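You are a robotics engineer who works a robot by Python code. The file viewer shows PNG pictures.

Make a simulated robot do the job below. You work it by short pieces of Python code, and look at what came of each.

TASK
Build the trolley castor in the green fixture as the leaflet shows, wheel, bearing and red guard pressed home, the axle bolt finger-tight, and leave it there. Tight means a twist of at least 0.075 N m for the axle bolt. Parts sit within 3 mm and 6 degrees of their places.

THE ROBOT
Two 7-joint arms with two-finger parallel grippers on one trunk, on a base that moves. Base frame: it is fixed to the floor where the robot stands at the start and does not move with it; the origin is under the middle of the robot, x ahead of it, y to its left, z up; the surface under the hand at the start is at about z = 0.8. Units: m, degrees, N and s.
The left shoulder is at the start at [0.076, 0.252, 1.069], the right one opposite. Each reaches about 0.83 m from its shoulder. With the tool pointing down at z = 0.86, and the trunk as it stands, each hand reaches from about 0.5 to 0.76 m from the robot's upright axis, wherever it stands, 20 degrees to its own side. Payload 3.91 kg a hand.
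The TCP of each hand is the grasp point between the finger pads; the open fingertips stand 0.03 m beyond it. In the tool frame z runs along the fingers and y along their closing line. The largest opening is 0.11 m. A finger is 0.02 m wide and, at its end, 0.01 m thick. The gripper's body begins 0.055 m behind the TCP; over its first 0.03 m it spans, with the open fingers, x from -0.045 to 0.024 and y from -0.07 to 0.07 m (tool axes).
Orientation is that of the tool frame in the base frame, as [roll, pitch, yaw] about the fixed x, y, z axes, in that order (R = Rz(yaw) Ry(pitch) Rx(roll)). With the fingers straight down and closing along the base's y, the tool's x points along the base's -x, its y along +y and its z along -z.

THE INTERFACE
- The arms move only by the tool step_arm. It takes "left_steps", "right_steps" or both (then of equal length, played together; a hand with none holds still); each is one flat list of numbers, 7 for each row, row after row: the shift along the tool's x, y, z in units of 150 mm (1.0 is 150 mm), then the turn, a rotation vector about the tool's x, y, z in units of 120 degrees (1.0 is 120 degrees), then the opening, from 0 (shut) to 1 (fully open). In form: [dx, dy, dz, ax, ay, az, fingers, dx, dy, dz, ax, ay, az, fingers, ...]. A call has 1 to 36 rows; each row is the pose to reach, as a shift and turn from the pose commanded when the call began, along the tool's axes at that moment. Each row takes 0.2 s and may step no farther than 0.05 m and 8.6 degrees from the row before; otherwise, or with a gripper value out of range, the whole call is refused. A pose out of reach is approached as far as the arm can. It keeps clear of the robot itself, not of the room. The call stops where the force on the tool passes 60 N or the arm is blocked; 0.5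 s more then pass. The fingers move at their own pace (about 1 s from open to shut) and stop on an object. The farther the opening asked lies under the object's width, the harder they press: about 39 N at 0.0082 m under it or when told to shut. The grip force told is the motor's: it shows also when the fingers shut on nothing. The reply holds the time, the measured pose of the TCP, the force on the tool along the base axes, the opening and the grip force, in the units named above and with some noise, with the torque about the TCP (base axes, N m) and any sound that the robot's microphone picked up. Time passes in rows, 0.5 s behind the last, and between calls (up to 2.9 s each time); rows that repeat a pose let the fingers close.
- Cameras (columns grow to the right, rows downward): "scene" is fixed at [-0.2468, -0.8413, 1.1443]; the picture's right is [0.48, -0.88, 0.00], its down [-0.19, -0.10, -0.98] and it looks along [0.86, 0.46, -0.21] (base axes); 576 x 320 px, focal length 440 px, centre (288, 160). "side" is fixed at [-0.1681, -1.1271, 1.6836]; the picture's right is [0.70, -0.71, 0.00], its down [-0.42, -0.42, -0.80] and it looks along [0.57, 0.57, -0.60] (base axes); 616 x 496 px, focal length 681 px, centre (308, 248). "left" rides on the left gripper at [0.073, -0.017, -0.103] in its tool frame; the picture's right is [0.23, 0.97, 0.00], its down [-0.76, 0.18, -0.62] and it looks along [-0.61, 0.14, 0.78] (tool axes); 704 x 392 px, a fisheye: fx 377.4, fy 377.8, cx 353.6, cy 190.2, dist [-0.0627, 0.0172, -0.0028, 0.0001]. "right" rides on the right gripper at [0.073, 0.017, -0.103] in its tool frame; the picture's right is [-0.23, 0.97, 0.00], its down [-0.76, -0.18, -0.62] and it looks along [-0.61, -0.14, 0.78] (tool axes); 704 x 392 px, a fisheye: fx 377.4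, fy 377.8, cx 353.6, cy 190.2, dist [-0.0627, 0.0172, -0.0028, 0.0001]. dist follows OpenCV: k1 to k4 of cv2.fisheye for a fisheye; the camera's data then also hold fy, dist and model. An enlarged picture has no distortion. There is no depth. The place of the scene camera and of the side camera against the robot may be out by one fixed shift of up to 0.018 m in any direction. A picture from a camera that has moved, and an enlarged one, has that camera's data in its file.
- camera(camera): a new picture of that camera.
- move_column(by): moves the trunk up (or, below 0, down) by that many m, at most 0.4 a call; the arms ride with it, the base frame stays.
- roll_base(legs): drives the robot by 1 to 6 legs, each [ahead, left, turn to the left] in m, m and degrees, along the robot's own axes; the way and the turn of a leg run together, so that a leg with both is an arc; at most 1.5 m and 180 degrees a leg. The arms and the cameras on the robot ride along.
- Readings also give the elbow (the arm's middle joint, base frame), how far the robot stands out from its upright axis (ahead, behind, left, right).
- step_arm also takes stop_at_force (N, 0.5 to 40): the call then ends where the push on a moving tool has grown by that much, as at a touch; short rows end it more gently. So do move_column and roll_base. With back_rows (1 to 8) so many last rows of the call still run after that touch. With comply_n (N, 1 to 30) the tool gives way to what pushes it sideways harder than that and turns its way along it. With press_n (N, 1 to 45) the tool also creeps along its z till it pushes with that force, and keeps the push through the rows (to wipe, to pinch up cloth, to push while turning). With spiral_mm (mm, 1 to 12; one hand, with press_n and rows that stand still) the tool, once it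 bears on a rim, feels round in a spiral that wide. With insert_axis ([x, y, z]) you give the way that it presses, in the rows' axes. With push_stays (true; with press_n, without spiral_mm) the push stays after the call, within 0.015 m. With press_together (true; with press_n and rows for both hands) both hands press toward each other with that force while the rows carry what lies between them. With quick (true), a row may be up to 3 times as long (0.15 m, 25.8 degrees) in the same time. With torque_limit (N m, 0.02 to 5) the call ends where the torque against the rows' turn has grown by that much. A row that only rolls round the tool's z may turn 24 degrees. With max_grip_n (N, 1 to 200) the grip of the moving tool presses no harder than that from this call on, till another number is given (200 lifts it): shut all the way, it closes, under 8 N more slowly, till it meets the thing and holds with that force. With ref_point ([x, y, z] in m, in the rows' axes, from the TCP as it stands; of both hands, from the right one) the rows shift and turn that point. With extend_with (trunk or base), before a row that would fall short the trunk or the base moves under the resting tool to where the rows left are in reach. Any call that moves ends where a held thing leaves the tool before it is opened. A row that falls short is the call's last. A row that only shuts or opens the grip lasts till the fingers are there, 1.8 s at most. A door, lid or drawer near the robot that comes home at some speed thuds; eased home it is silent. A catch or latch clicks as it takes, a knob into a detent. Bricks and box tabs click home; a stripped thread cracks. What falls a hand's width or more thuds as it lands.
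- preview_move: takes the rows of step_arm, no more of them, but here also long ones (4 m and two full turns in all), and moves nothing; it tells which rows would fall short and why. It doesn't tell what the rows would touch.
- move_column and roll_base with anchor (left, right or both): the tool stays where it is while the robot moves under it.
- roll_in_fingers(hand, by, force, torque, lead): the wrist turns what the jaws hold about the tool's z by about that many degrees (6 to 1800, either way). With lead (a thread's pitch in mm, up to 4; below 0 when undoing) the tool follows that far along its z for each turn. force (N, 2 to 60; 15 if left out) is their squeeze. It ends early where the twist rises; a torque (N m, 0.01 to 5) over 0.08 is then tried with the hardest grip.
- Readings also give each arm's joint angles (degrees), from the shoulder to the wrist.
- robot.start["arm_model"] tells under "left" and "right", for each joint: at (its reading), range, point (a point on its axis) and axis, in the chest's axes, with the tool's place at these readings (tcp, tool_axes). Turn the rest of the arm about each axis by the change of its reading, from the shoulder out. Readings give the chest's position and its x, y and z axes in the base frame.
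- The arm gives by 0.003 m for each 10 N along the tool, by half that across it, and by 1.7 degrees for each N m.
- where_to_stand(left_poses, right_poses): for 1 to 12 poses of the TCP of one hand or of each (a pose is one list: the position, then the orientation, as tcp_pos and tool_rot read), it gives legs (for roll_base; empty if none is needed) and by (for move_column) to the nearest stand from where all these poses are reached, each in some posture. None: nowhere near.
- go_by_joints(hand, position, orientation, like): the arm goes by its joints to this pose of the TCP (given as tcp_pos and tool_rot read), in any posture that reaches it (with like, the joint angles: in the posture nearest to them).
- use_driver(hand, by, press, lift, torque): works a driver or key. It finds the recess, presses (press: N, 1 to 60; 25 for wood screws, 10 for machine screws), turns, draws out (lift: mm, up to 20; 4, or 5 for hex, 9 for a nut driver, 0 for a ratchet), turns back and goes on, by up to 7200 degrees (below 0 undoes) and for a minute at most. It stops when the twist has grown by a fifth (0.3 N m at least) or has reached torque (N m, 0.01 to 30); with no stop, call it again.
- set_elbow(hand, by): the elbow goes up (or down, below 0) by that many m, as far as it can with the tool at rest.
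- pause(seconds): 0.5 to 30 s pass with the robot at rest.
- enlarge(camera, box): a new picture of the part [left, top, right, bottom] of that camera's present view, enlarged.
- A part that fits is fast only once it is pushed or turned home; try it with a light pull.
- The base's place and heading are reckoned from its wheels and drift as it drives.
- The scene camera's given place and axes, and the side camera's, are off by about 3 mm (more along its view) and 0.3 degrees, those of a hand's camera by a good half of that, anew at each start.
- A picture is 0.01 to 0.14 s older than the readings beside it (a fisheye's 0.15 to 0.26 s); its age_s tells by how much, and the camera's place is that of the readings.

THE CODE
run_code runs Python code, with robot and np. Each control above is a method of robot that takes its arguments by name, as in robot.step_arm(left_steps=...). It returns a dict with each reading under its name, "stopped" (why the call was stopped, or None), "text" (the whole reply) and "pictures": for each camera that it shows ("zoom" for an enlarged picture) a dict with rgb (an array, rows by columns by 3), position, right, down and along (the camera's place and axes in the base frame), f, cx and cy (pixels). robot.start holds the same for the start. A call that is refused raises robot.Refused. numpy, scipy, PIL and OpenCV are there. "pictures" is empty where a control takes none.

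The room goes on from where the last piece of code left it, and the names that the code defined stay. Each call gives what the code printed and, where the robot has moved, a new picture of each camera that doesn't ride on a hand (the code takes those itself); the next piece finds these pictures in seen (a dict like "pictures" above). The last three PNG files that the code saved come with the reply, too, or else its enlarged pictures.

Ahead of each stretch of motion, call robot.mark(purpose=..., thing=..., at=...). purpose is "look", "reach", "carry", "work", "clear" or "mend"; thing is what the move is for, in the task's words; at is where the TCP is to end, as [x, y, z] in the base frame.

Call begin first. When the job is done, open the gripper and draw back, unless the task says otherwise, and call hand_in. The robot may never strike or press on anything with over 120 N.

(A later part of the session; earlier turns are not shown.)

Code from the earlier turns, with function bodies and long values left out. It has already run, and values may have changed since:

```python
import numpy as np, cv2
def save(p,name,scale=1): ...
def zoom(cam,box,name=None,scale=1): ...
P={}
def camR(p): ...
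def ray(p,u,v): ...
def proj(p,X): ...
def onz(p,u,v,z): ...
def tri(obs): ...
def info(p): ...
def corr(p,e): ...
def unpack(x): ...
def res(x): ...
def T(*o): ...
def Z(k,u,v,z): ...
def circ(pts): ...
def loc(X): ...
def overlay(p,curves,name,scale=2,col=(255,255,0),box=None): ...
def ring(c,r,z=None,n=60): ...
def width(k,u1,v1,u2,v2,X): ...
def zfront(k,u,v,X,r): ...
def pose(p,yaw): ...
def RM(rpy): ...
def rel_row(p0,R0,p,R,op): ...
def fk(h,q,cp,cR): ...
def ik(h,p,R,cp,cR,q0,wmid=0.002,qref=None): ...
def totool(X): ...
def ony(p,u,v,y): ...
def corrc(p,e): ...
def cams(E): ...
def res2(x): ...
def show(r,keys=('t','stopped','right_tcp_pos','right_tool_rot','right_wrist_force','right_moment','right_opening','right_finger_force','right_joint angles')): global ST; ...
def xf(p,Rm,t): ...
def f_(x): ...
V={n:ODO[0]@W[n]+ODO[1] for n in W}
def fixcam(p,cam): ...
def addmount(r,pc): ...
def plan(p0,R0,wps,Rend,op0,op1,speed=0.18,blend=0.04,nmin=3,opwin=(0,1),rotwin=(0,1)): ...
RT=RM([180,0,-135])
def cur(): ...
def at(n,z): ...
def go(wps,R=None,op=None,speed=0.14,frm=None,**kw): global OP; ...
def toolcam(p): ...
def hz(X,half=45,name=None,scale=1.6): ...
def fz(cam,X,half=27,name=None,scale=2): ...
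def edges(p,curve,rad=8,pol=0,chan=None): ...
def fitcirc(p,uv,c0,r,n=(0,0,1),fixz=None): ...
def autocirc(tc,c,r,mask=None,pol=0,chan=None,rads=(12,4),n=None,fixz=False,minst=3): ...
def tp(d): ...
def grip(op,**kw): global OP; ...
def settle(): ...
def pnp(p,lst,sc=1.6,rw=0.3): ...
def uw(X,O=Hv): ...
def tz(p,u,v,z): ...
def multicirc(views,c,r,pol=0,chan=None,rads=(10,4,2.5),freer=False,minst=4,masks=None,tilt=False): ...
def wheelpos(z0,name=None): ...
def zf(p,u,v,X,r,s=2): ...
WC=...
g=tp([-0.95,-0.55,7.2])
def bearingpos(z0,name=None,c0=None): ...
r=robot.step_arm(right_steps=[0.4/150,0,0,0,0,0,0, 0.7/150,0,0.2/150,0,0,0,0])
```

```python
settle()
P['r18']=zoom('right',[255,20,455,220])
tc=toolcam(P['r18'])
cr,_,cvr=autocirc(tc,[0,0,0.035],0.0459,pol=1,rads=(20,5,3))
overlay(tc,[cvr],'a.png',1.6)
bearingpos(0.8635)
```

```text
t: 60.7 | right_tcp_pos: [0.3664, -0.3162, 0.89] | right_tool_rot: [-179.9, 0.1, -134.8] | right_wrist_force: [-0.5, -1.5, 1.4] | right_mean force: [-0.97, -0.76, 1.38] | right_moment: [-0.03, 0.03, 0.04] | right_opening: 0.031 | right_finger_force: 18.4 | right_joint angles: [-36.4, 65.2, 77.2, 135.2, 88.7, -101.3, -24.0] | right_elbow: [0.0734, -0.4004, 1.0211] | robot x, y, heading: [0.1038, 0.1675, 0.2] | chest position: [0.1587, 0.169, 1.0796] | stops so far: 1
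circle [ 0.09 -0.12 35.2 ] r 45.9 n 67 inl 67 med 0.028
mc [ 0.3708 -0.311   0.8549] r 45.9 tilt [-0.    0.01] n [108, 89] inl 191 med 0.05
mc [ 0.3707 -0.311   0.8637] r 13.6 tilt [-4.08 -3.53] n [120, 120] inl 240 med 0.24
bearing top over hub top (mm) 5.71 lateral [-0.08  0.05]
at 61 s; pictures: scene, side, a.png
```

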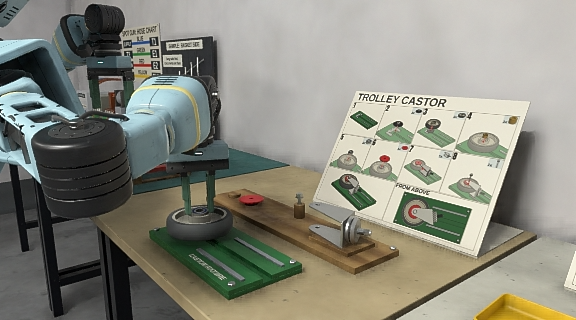

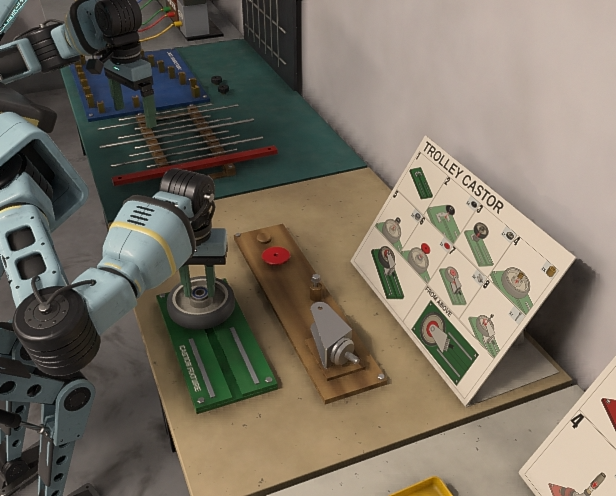

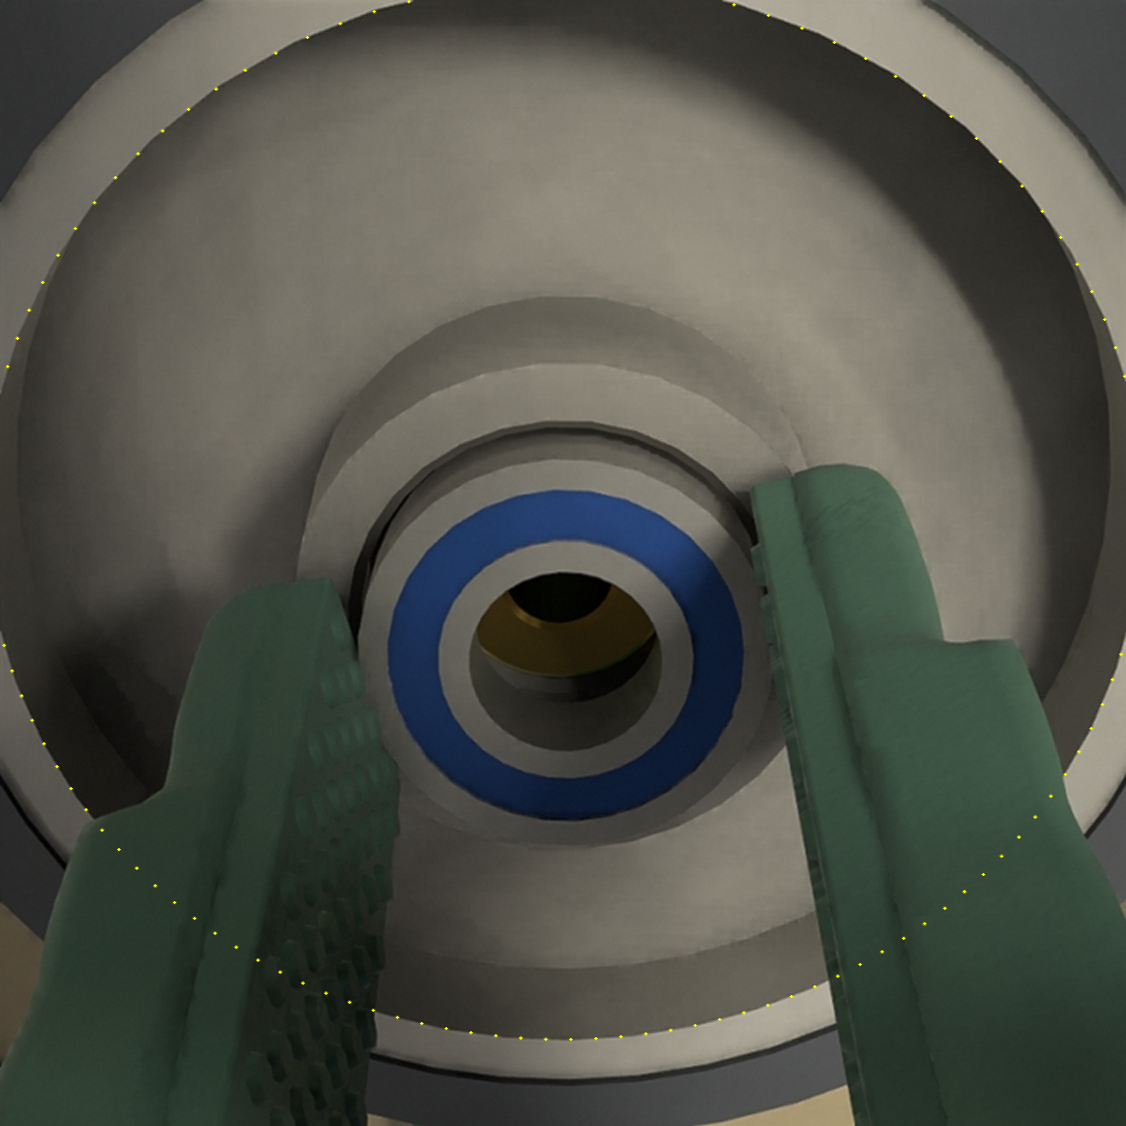

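```python
r=robot.step_arm(right_steps=[0.5/150,0,0,0,0,0,0, 1.0/150,0,0,0,0,0,0]); show(r)
settle()
P['r19']=zoom('right',[255,20,455,220])
tc=toolcam(P['r19'])
cr,_,cvr=autocirc(tc,[0,0,0.035],0.0459,pol=1,rads=(20,5,3))
overlay(tc,[cvr],'a.png',1.6)
bearingpos(0.863,'b.png')
```

```text
t: 61.3 | right_tcp_pos: [0.3668, -0.3179, 0.8895] | right_tool_rot: [-179.9, 0.2, -134.7] | right_wrist_force: [0.7, -0.4, 0.4] | right_moment: [0.01, -0.01, 0.03] | right_opening: 0.031 | right_finger_force: 18.7 | right_joint angles: [-36.4, 65.0, 77.1, 135.0, 88.5, -101.2, -24.3] | right_elbow: [0.0725, -0.3959, 1.0197] | right joints allow a turn about the tool's z of: [190.0, -140.0] | robot x, y, heading: [0.1039, 0.1675, 0.3] | chest position: [0.1589, 0.1691, 1.0796] | stops so far: 1
t: 61.8 | right_tcp_pos: [0.3667, -0.3179, 0.8895] | right_tool_rot: [-179.9, 0.2, -134.7] | right_wrist_force: [1.3, 0.2, -0.5] | right_mean force: [0.55, 1.09, 0.4] | right_moment: [0.01, 0.01, 0.02] | right_opening: 0.031 | right_finger_force: 18.2 | right_joint angles: [-36.4, 64.9, 77.1, 135.0, 88.5, -101.2, -24.3] | right_elbow: [0.0725, -0.3959, 1.0197] | robot x, y, heading: [0.1039, 0.1675, 0.2] | chest position: [0.1589, 0.1691, 1.0796] | stops so far: 1
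circle [-0.71  0.28 33.91] r 45.9 n 70 inl 70 med 0.053
mc [ 0.3709 -0.3113  0.855 ] r 45.9 tilt [-0.22 -0.34] n [108, 88] inl 195 med 0.18
mc [ 0.3704 -0.3121  0.8627] r 13.6 tilt [-5.19 -4.48] n [120, 120] inl 240 med 0.21
bearing top over hub top (mm) 4.7 lateral [-0.52 -0.84]
at 62 s; pictures: scene, side, a.png, b.png, sb.png
```

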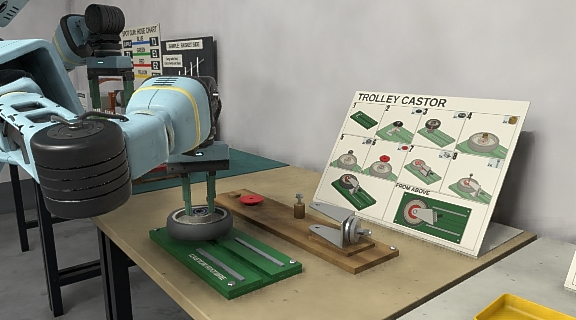

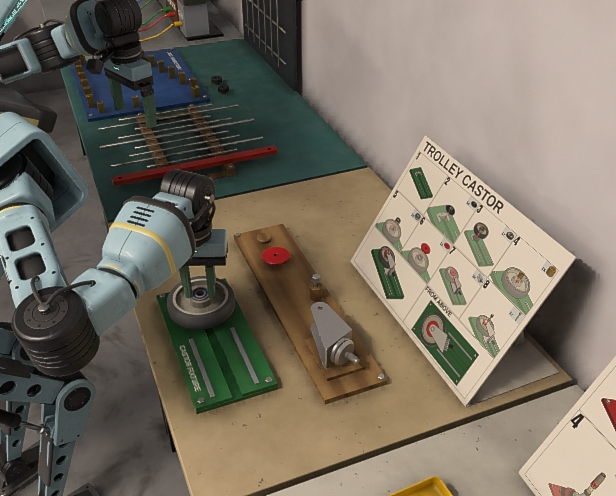

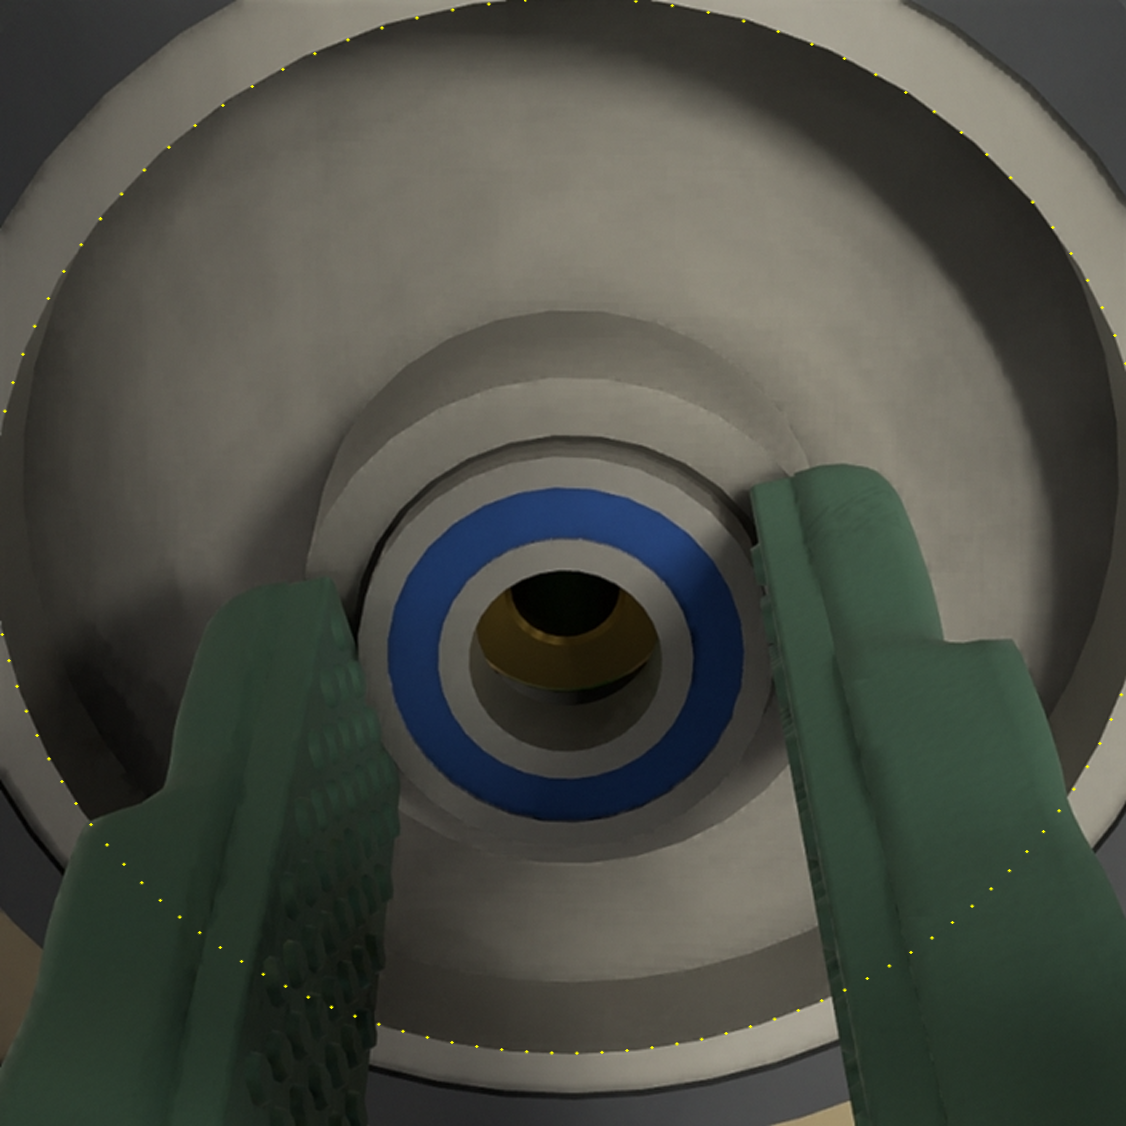

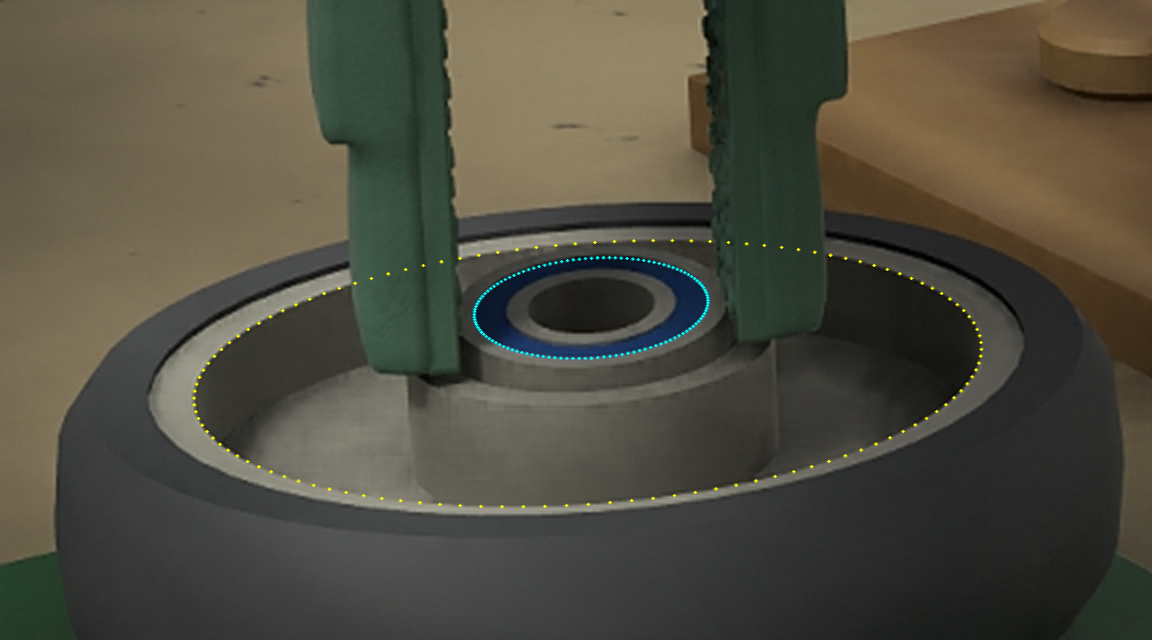

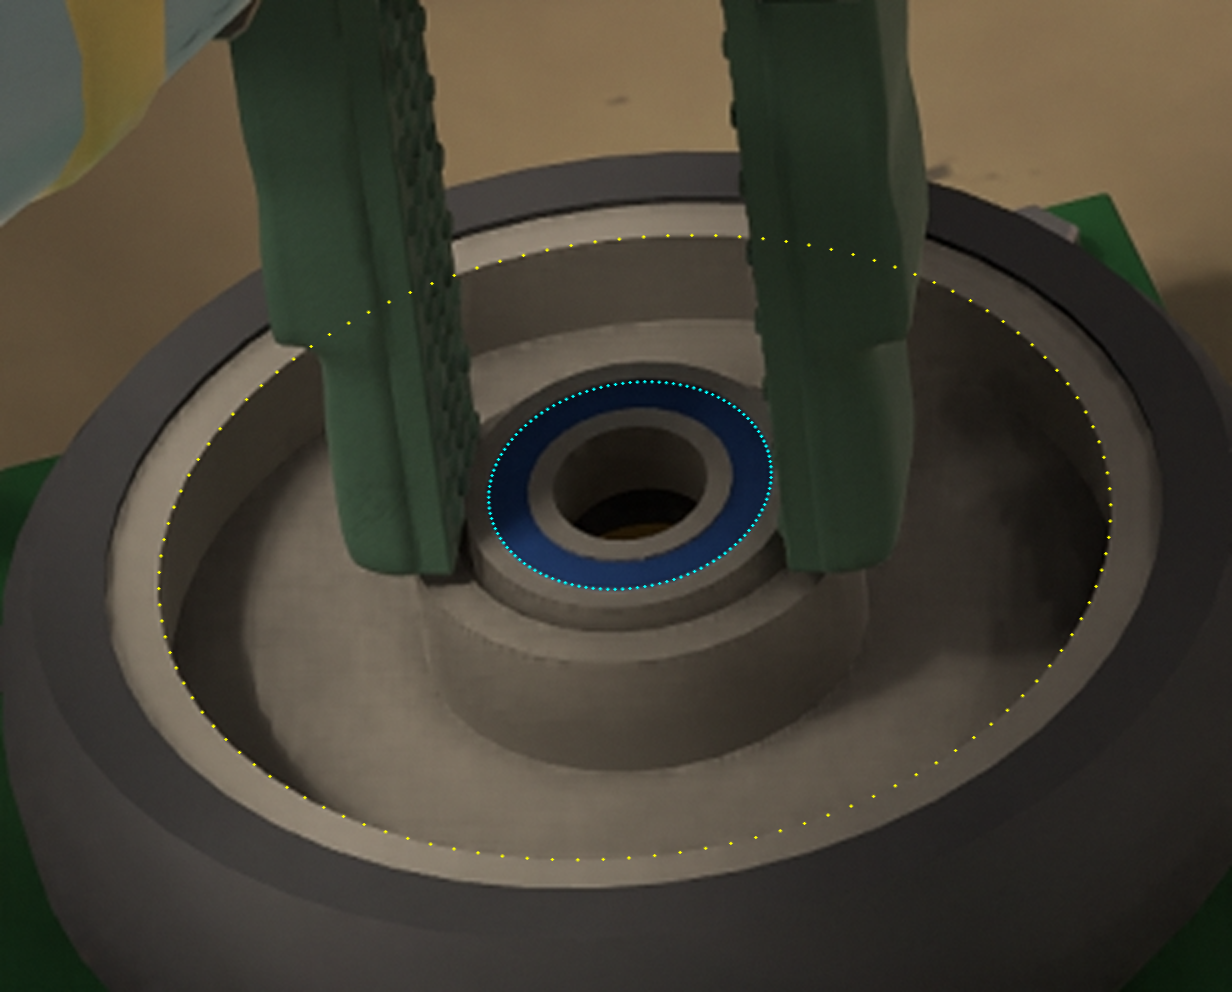

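```python
robot.mark(purpose='clear',thing='bearing',at=[0.368,-0.316,0.899])
OP=0.038/0.11
r=robot.step_arm(right_steps=[-0.5/150,0,0,0,0,0,0, -0.5/150,0,0,0,0,0,OP, -0.9/150,0.1/150,-3/150,0,0,0,OP, -1.5/150,0.3/150,-7.5/150,0,0,0,OP, -2.0/150,0.4/150,-9.5/150,0,0,0,OP]); show(r)
P['r20']=zoom('right',[255,20,455,220],'a.png',1.6)
P['c20']=fz('scene',at(WC,0.86),20,'b.png')
```

```text
t: 63.3 | right_tcp_pos: [0.3667, -0.3147, 0.8991] | right_tool_rot: [-179.9, 0.2, -134.8] | right_wrist_force: [0.5, -0.2, 0.3] | right_moment: [0.02, -0.01, 0.02] | right_opening: 0.0382 | right_finger_force: 0.1 | right_joint angles: [-35.6, 65.6, 78.5, 135.1, 90.0, -102.8, -23.5] | right_elbow: [0.0802, -0.3975, 1.0203] | right joints allow a turn about the tool's z of: [190.0, -140.0] | robot x, y, heading: [0.1038, 0.1675, 0.2] | chest position: [0.1589, 0.169, 1.0796] | stops so far: 1
at 63 s; pictures: scene, side, a.png, b.png
```

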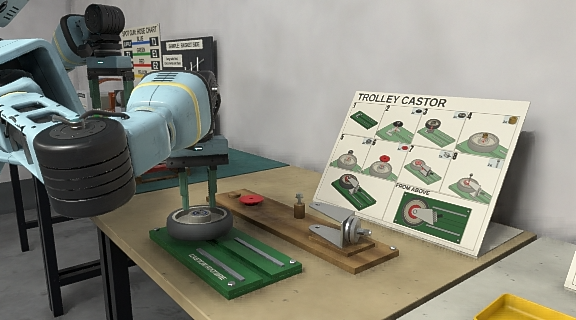

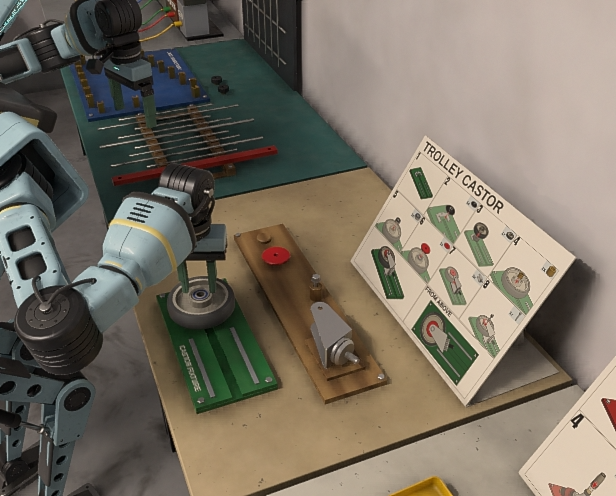

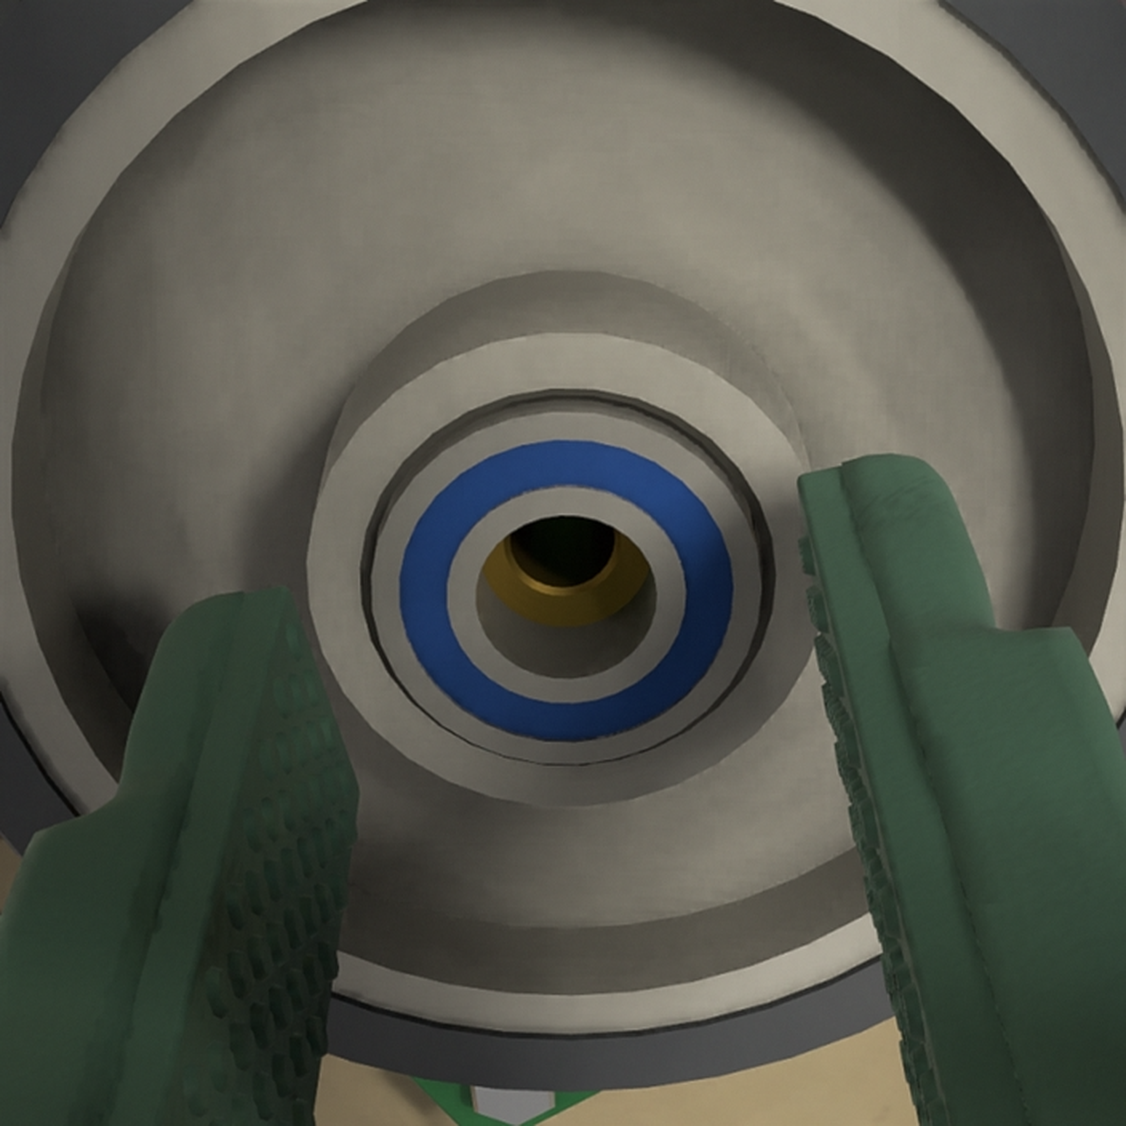

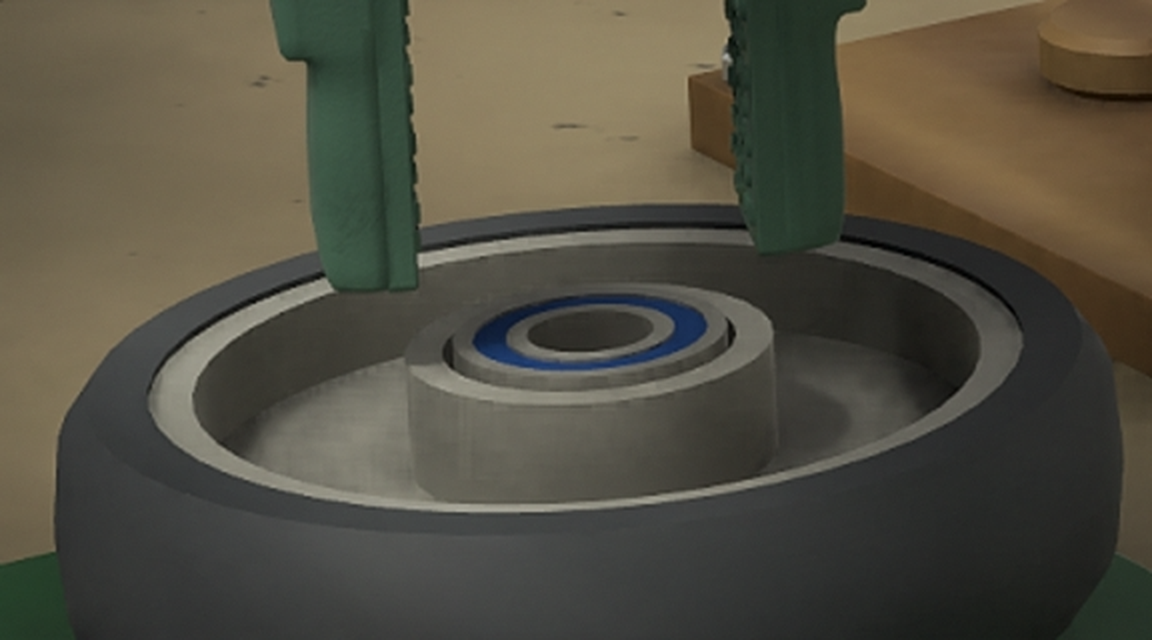

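```python
bearingpos(0.859)
tc=toolcam(P['r20']); cb,_,cv=autocirc(tc,[0.001,0,0.039],0.0136,pol=-1,chan=[-1,0,1],rads=(14,5,3))
robot.mark(purpose='work',thing='bearing',at=[0.3665,-0.315,0.887])
go([tp([cb[0]*1000-0.7,cb[1]*1000,cb[2]*1000-30.8])],op=0.003,speed=0.014,opwin=(0,0.6))
r=robot.step_arm(right_steps=[0,0,0,0,0,0,OP]*8,press_n=40); show(r)
P['c21']=fz('scene',at(WC,0.86),20,'b.png')
```

```text
mc [ 0.371  -0.3111  0.8549] r 45.9 tilt [-0.06 -0.04] n [113, 92] inl 203 med 0.05
mc [ 0.3712 -0.3111  0.859 ] r 13.6 tilt [0.35 0.45] n [120, 120] inl 239 med 0.25
bearing top over hub top (mm) 1.09 lateral [ 0.23 -0.01]
circle [-0.24  0.03 37.8 ] r 13.6 n 120 inl 120 med 0.03
t: 64.4 | right_tcp_pos: [0.3674, -0.3162, 0.8913] | right_tool_rot: [-179.9, 0.2, -134.7] | right_wrist_force: [0.4, 0.4, 0.2] | right_moment: [0.01, 0.0, 0.01] | right_opening: 0.0126 | right_finger_force: 0.1 | right_joint angles: [-36.0, 65.4, 77.2, 135.1, 88.9, -101.6, -23.8] | right_elbow: [0.0755, -0.3979, 1.0196] | right joints allow a turn about the tool's z of: [190.0, -140.0] | robot x, y, heading: [0.1038, 0.1675, 0.2] | chest position: [0.1588, 0.169, 1.0796] | stops so far: 1
t: 66.2 | right_tcp_pos: [0.3686, -0.3136, 0.8881] | right_tool_rot: [-179.8, 0.0, -134.6] | right_wrist_force: [-5.4, -0.3, 39.7] | right_mean force: [-3.55, -1.7, 29.54] | right_moment: [0.08, 0.3, 0.0] | right_opening: 0.005 | right_finger_force: 5.5 | right_joint angles: [-36.1, 65.3, 76.1, 135.1, 88.0, -100.9, -24.0] | right_elbow: [0.0775, -0.3981, 1.0175] | right joints allow a turn about the tool's z of: [190.0, -140.0] | robot x, y, heading: [0.1038, 0.1675, 0.2] | chest position: [0.1588, 0.1705, 1.0796] | heard: snap | stops so far: 1
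at 66 s; pictures: scene, side, b.png
```

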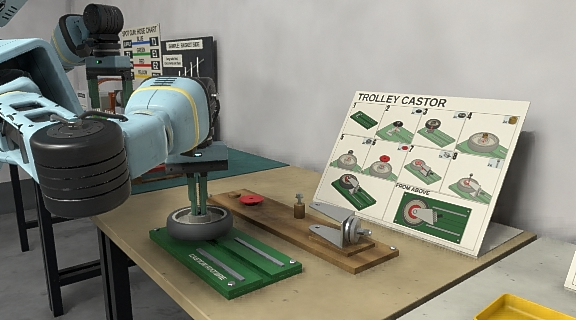

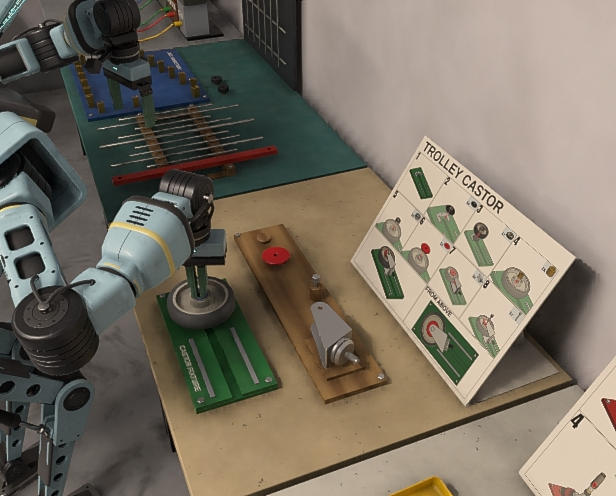

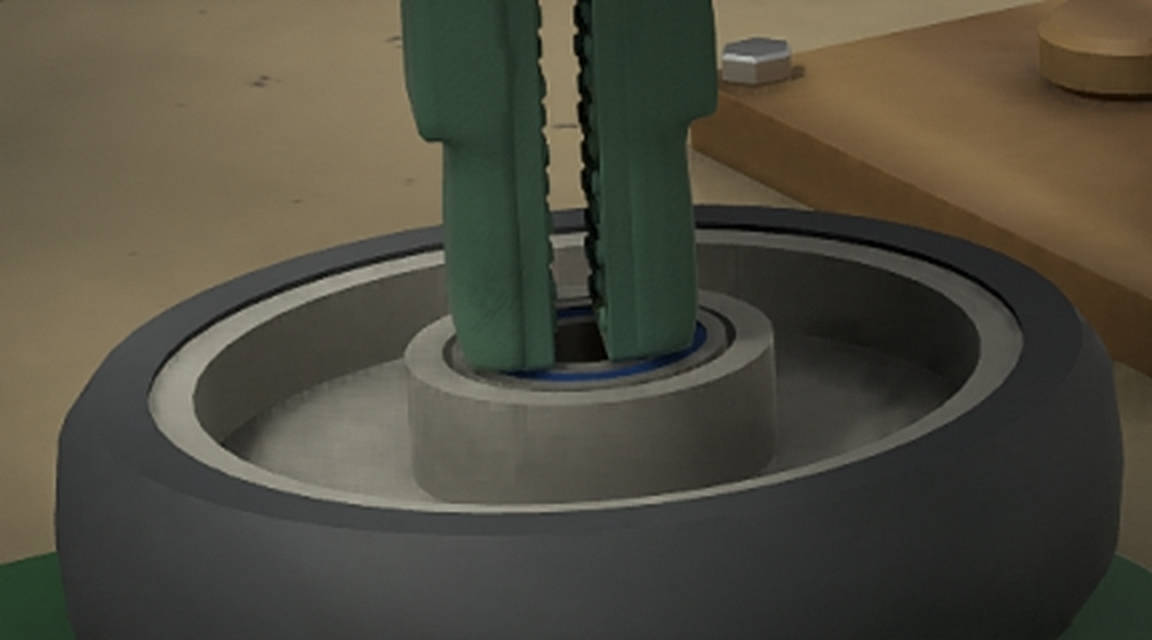

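```python
OFF=np.array([-0.0037,-0.005,0])
pp,RR=cur()
robot.mark(purpose='reach',thing='red guard',at=[float(x) for x in at('red',0.849)+OFF])
go([at(pp,0.94),at('red',0.93)+OFF,at('red',0.878)+OFF],RT,0.069,speed=0.12,blend=0.025,opwin=(0.3,0.75))
settle()
bearingpos(0.858,'b.png')
P['r22']=zoom('right',[245,10,465,230])
tc=toolcam(P['r22']); pp,RR=cur(); g=RR.T@(V['red']+OFF-pp)+[0,0,0.0015]; print(g)
cd,_,cv=autocirc(tc,g,0.029,pol=-1,chan=[1,-1,0],rads=(40,10,3))
overlay(tc,[cv],'a.png',1.6)
```

```text
t: 69.2 | right_tcp_pos: [0.5763, -0.2978, 0.8613] | right_tool_rot: [179.9, 0.0, -135.2] | right_wrist_force: [0.4, 0.4, 0.3] | right_moment: [-0.03, -0.02, 0.02] | right_opening: 0.0688 | right_finger_force: 0.2 | right_joint angles: [-41.1, 104.4, 67.4, 101.3, 92.9, -83.2, -20.1] | right_elbow: [0.2855, -0.4001, 1.0885] | right joints allow a turn about the tool's z of: [190.0, -150.0] | robot x, y, heading: [0.1038, 0.1675, 0.2] | chest position: [0.1616, 0.1683, 1.0765] | stops so far: 1
t: 69.7 | right_tcp_pos: [0.5762, -0.2978, 0.8614] | right_tool_rot: [179.9, 0.0, -135.1] | right_wrist_force: [0.0, 0.0, 0.2] | right_mean force: [0.18, 0.0, 0.29] | right_moment: [0.02, 0.0, -0.02] | right_opening: 0.0688 | right_finger_force: 0.1 | right_joint angles: [-41.1, 104.3, 67.4, 101.4, 92.9, -83.2, -20.1] | right_elbow: [0.2855, -0.4001, 1.0885] | robot x, y, heading: [0.1038, 0.1675, 0.2] | chest position: [0.1616, 0.1682, 1.0765] | stops so far: 1
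mc [ 0.3711 -0.311   0.8549] r 45.9 tilt [-0.07 -0.05] n [120, 119] inl 239 med 0.02
mc [ 0.3711 -0.311   0.8579] r 13.6 tilt [0.41 0.32] n [120, 120] inl 239 med 0.24
bearing top over hub top (mm) -0.07 lateral [-0.02  0.  ]
[-0.0016  0.0017  0.0362]
circle [-1.97  1.81 36.97] r 29.0 n 120 inl 111 med 0.104
at 70 s; pictures: scene, side, b.png, sb.png, a.png
```

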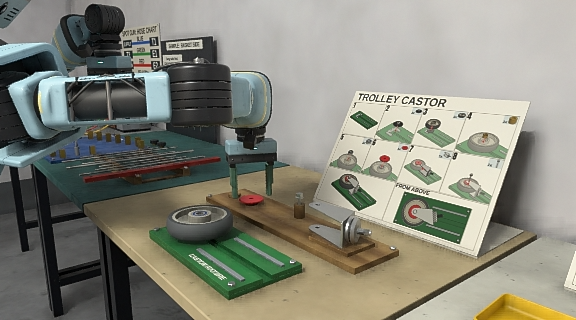

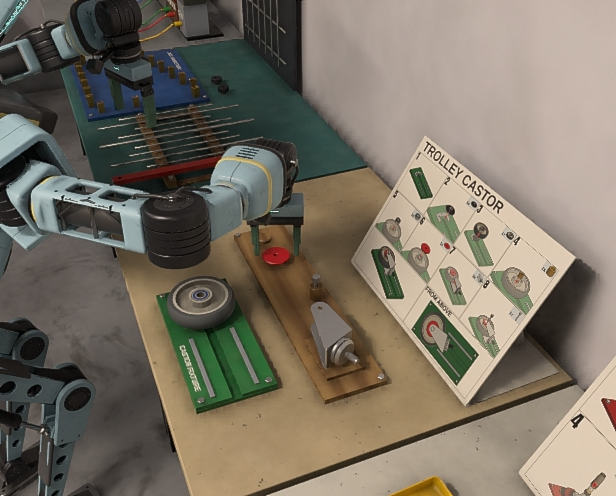

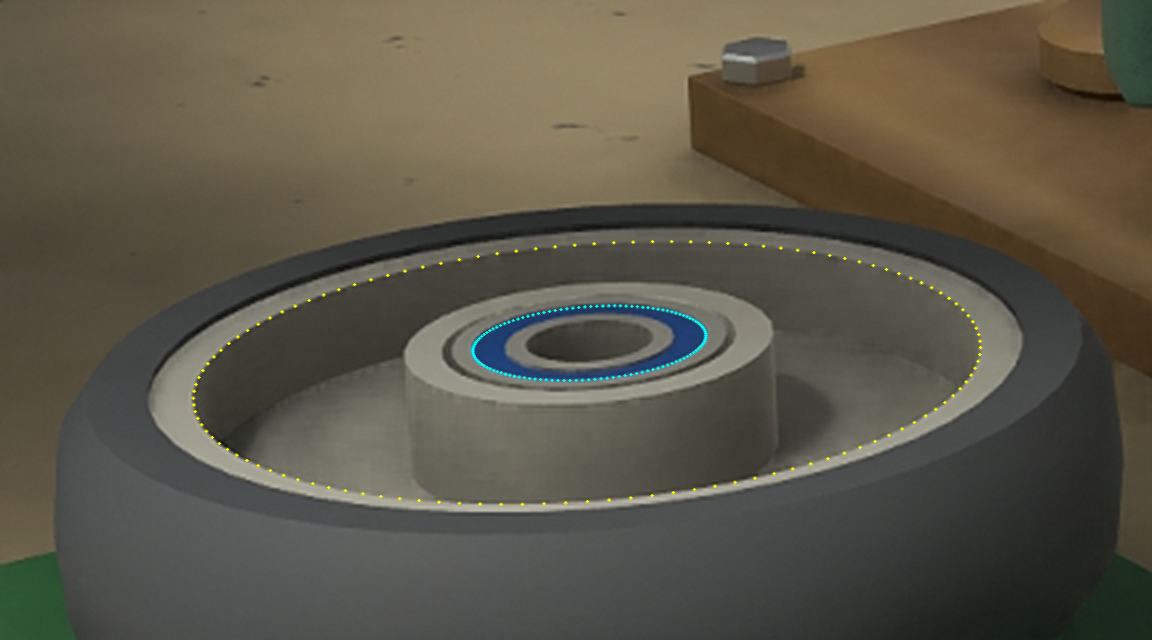

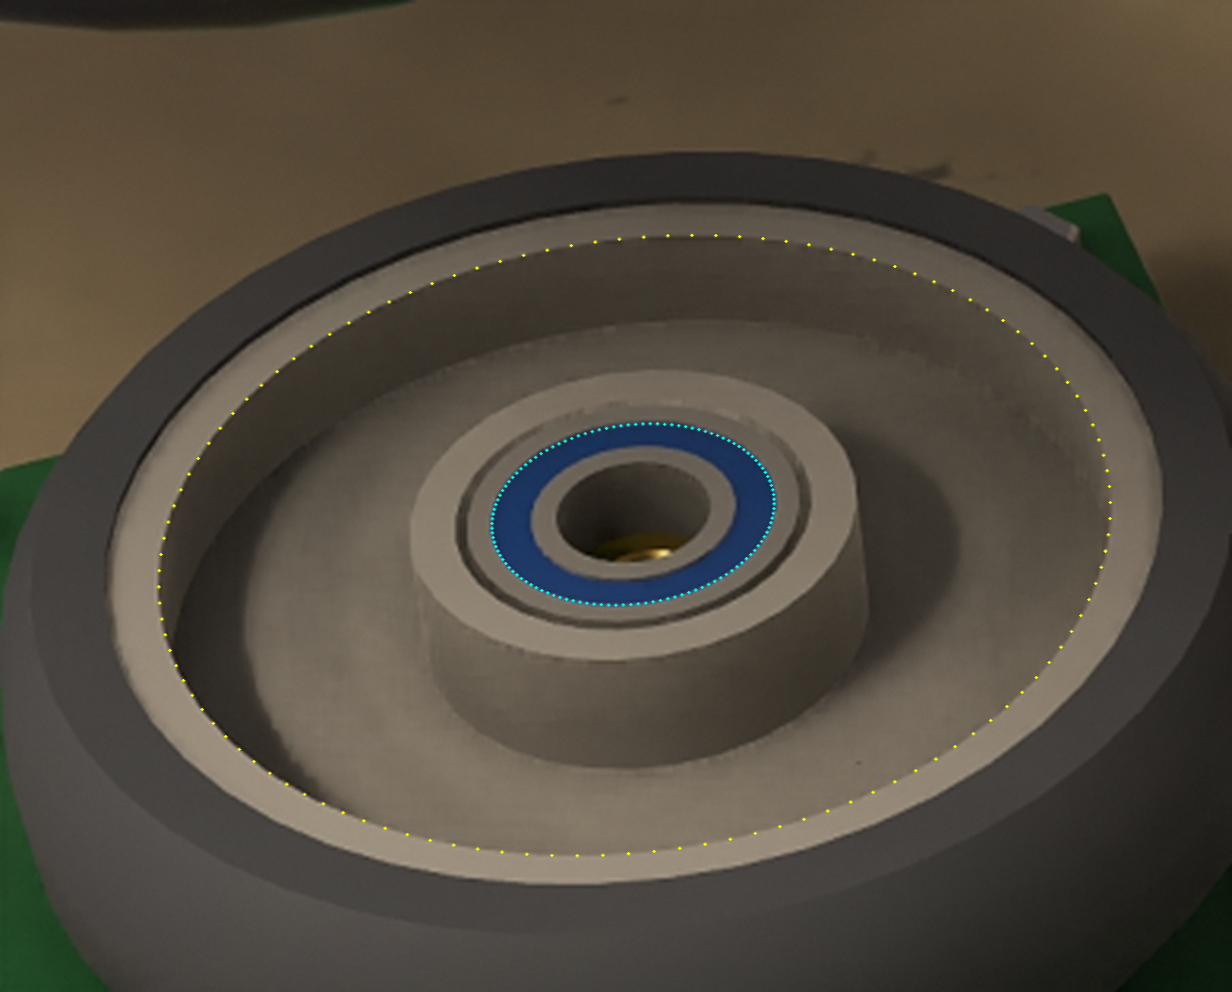

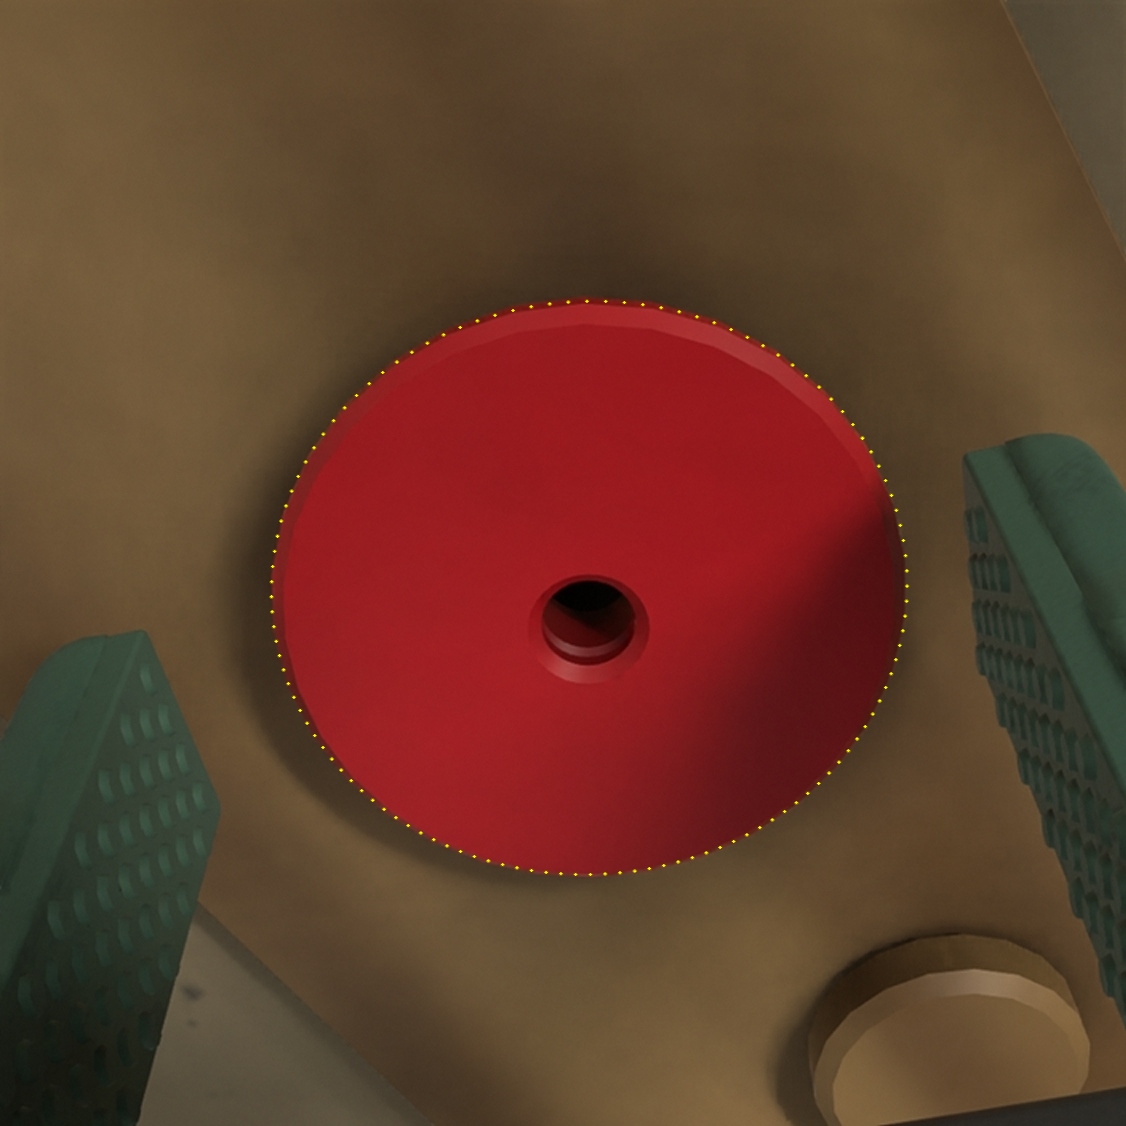

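```python
g=tp([-2.0,1.75,12.4])
go([g+[0,0,0.007],g],op=0.065,speed=0.02,blend=0.003)
r=grip(0,max_grip_n=30)
if 0.054<r['right_opening']<0.06:
    WC=np.array([0.3711,-0.3110,0.858])
    OFF=np.array([-0.0035,-0.0055,0])
    robot.mark(purpose='carry',thing='red guard',at=[float(x) for x in at(WC,0.885)+OFF])
    pp,RR=cur()
    go([at(pp,0.922),at(WC,0.922)+OFF,at(WC,0.899)+OFF],RT,speed=0.12,blend=0.025)
    settle()
    P['c23']=fz('scene',at(WC,0.865),20,'b.png')
    P['s23']=fz('side',at(WC,0.865),26)
    P['r23']=zoom('right',[235,0,475,230])
    tc=toolcam(P['r23'])
    cr,_,cvr=autocirc(tc,[0,0,0.044],0.0459,pol=1,rads=(20,5,3))
    cd,_,cv=autocirc(tc,[0,0,0.0246],0.029,pol=-1,chan=[1,-1,0],rads=(14,5,3))
    overlay(tc,[cvr,cv],'a.png',1.6)
    v=[fixcam(P['c23'],'scene'),fixcam(P['s23'],'side')]
    pp,RR=cur()
    rc,_,_=multicirc(v,WC-[0,0,0.003],0.0459,pol=1,rads=(5,3),tilt=True)
    bt,_,cv=multicirc(v,rc+RR@(cd-cr),0.029,pol=-1,chan=[1,-1,0],rads=(6,4,3),tilt=True,freer=True)
    overlay(v[1],[cv],'c.png')
    print('needed by hand cam',(cr-cd)*1000,'by fixed',RR.T@(rc-bt)*1000)
```

```text
t: 70.9 | right_tcp_pos: [0.5771, -0.2957, 0.851] | right_tool_rot: [-179.9, 0.0, -135.2] | right_wrist_force: [-0.7, -0.4, 0.4] | right_moment: [0.0, 0.0, 0.0] | right_opening: 0.0662 | right_finger_force: 0.1 | right_joint angles: [-42.1, 104.8, 66.6, 101.3, 92.4, -81.4, -19.7] | right_elbow: [0.2884, -0.3987, 1.0869] | right joints allow a turn about the tool's z of: [190.0, -150.0] | robot x, y, heading: [0.1038, 0.1675, 0.2] | chest position: [0.1616, 0.1682, 1.0765] | stops so far: 1
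t: 71.9 | right_tcp_pos: [0.5771, -0.2957, 0.8509] | right_tool_rot: [-179.9, 0.0, -135.2] | right_wrist_force: [-0.4, -0.7, -0.3] | right_mean force: [0.1, -0.13, 0.08] | right_moment: [0.0, -0.04, 0.02] | right_opening: 0.0569 | right_finger_force: 26.8 | right_joint angles: [-42.1, 104.9, 66.6, 101.3, 92.4, -81.4, -19.7] | right_elbow: [0.2884, -0.3987, 1.0869] | right joints allow a turn about the tool's z of: [190.0, -150.0] | robot x, y, heading: [0.1038, 0.1675, 0.2] | chest position: [0.1616, 0.1682, 1.0765] | stops so far: 1
t: 74.8 | right_tcp_pos: [0.3669, -0.3161, 0.8987] | right_tool_rot: [179.7, 0.1, -135.2] | right_wrist_force: [-0.6, -0.4, -0.4] | right_moment: [0.0, -0.03, 0.03] | right_opening: 0.0569 | right_finger_force: 26.7 | right_joint angles: [-33.4, 65.1, 77.2, 135.0, 90.0, -104.0, -23.5] | right_elbow: [0.0766, -0.3969, 1.0148] | right joints allow a turn about the tool's z of: [190.0, -140.0] | robot x, y, heading: [0.1039, 0.1675, 0.2] | chest position: [0.1602, 0.1684, 1.0776] | stops so far: 1
t: 75.3 | right_tcp_pos: [0.3668, -0.3161, 0.8988] | right_tool_rot: [179.6, 0.2, -135.2] | right_wrist_force: [-0.2, 0.4, -0.6] | right_mean force: [0.2, 0.32, -0.28] | right_moment: [0.01, 0.01, 0.0] | right_opening: 0.0569 | right_finger_force: 26.8 | right_joint angles: [-33.4, 65.1, 77.2, 135.0, 90.0, -104.0, -23.5] | right_elbow: [0.0766, -0.3969, 1.0148] | robot x, y, heading: [0.1038, 0.1675, 0.2] | chest position: [0.1602, 0.1684, 1.0776] | stops so far: 1
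circle [-0.56 -1.21 44.4 ] r 45.9 n 96 inl 95 med 0.032
circle [ 0.54  0.15 25.25] r 29.0 n 115 inl 96 med 0.117
mc [ 0.3711 -0.311   0.8549] r 45.9 tilt [-0.09 -0.07] n [96, 72] inl 161 med 0.24
mc [ 0.3692 -0.3114  0.8737] r 28.65 tilt [-1.96 -2.46] n [120, 112] inl 116 med 0.69
needed by hand cam [-1.1019 -1.3634 19.1557] by fixed [-1.6527 -1.208  18.8064]
at 75 s; pictures: scene, side, b.png, a.png, c.png
```

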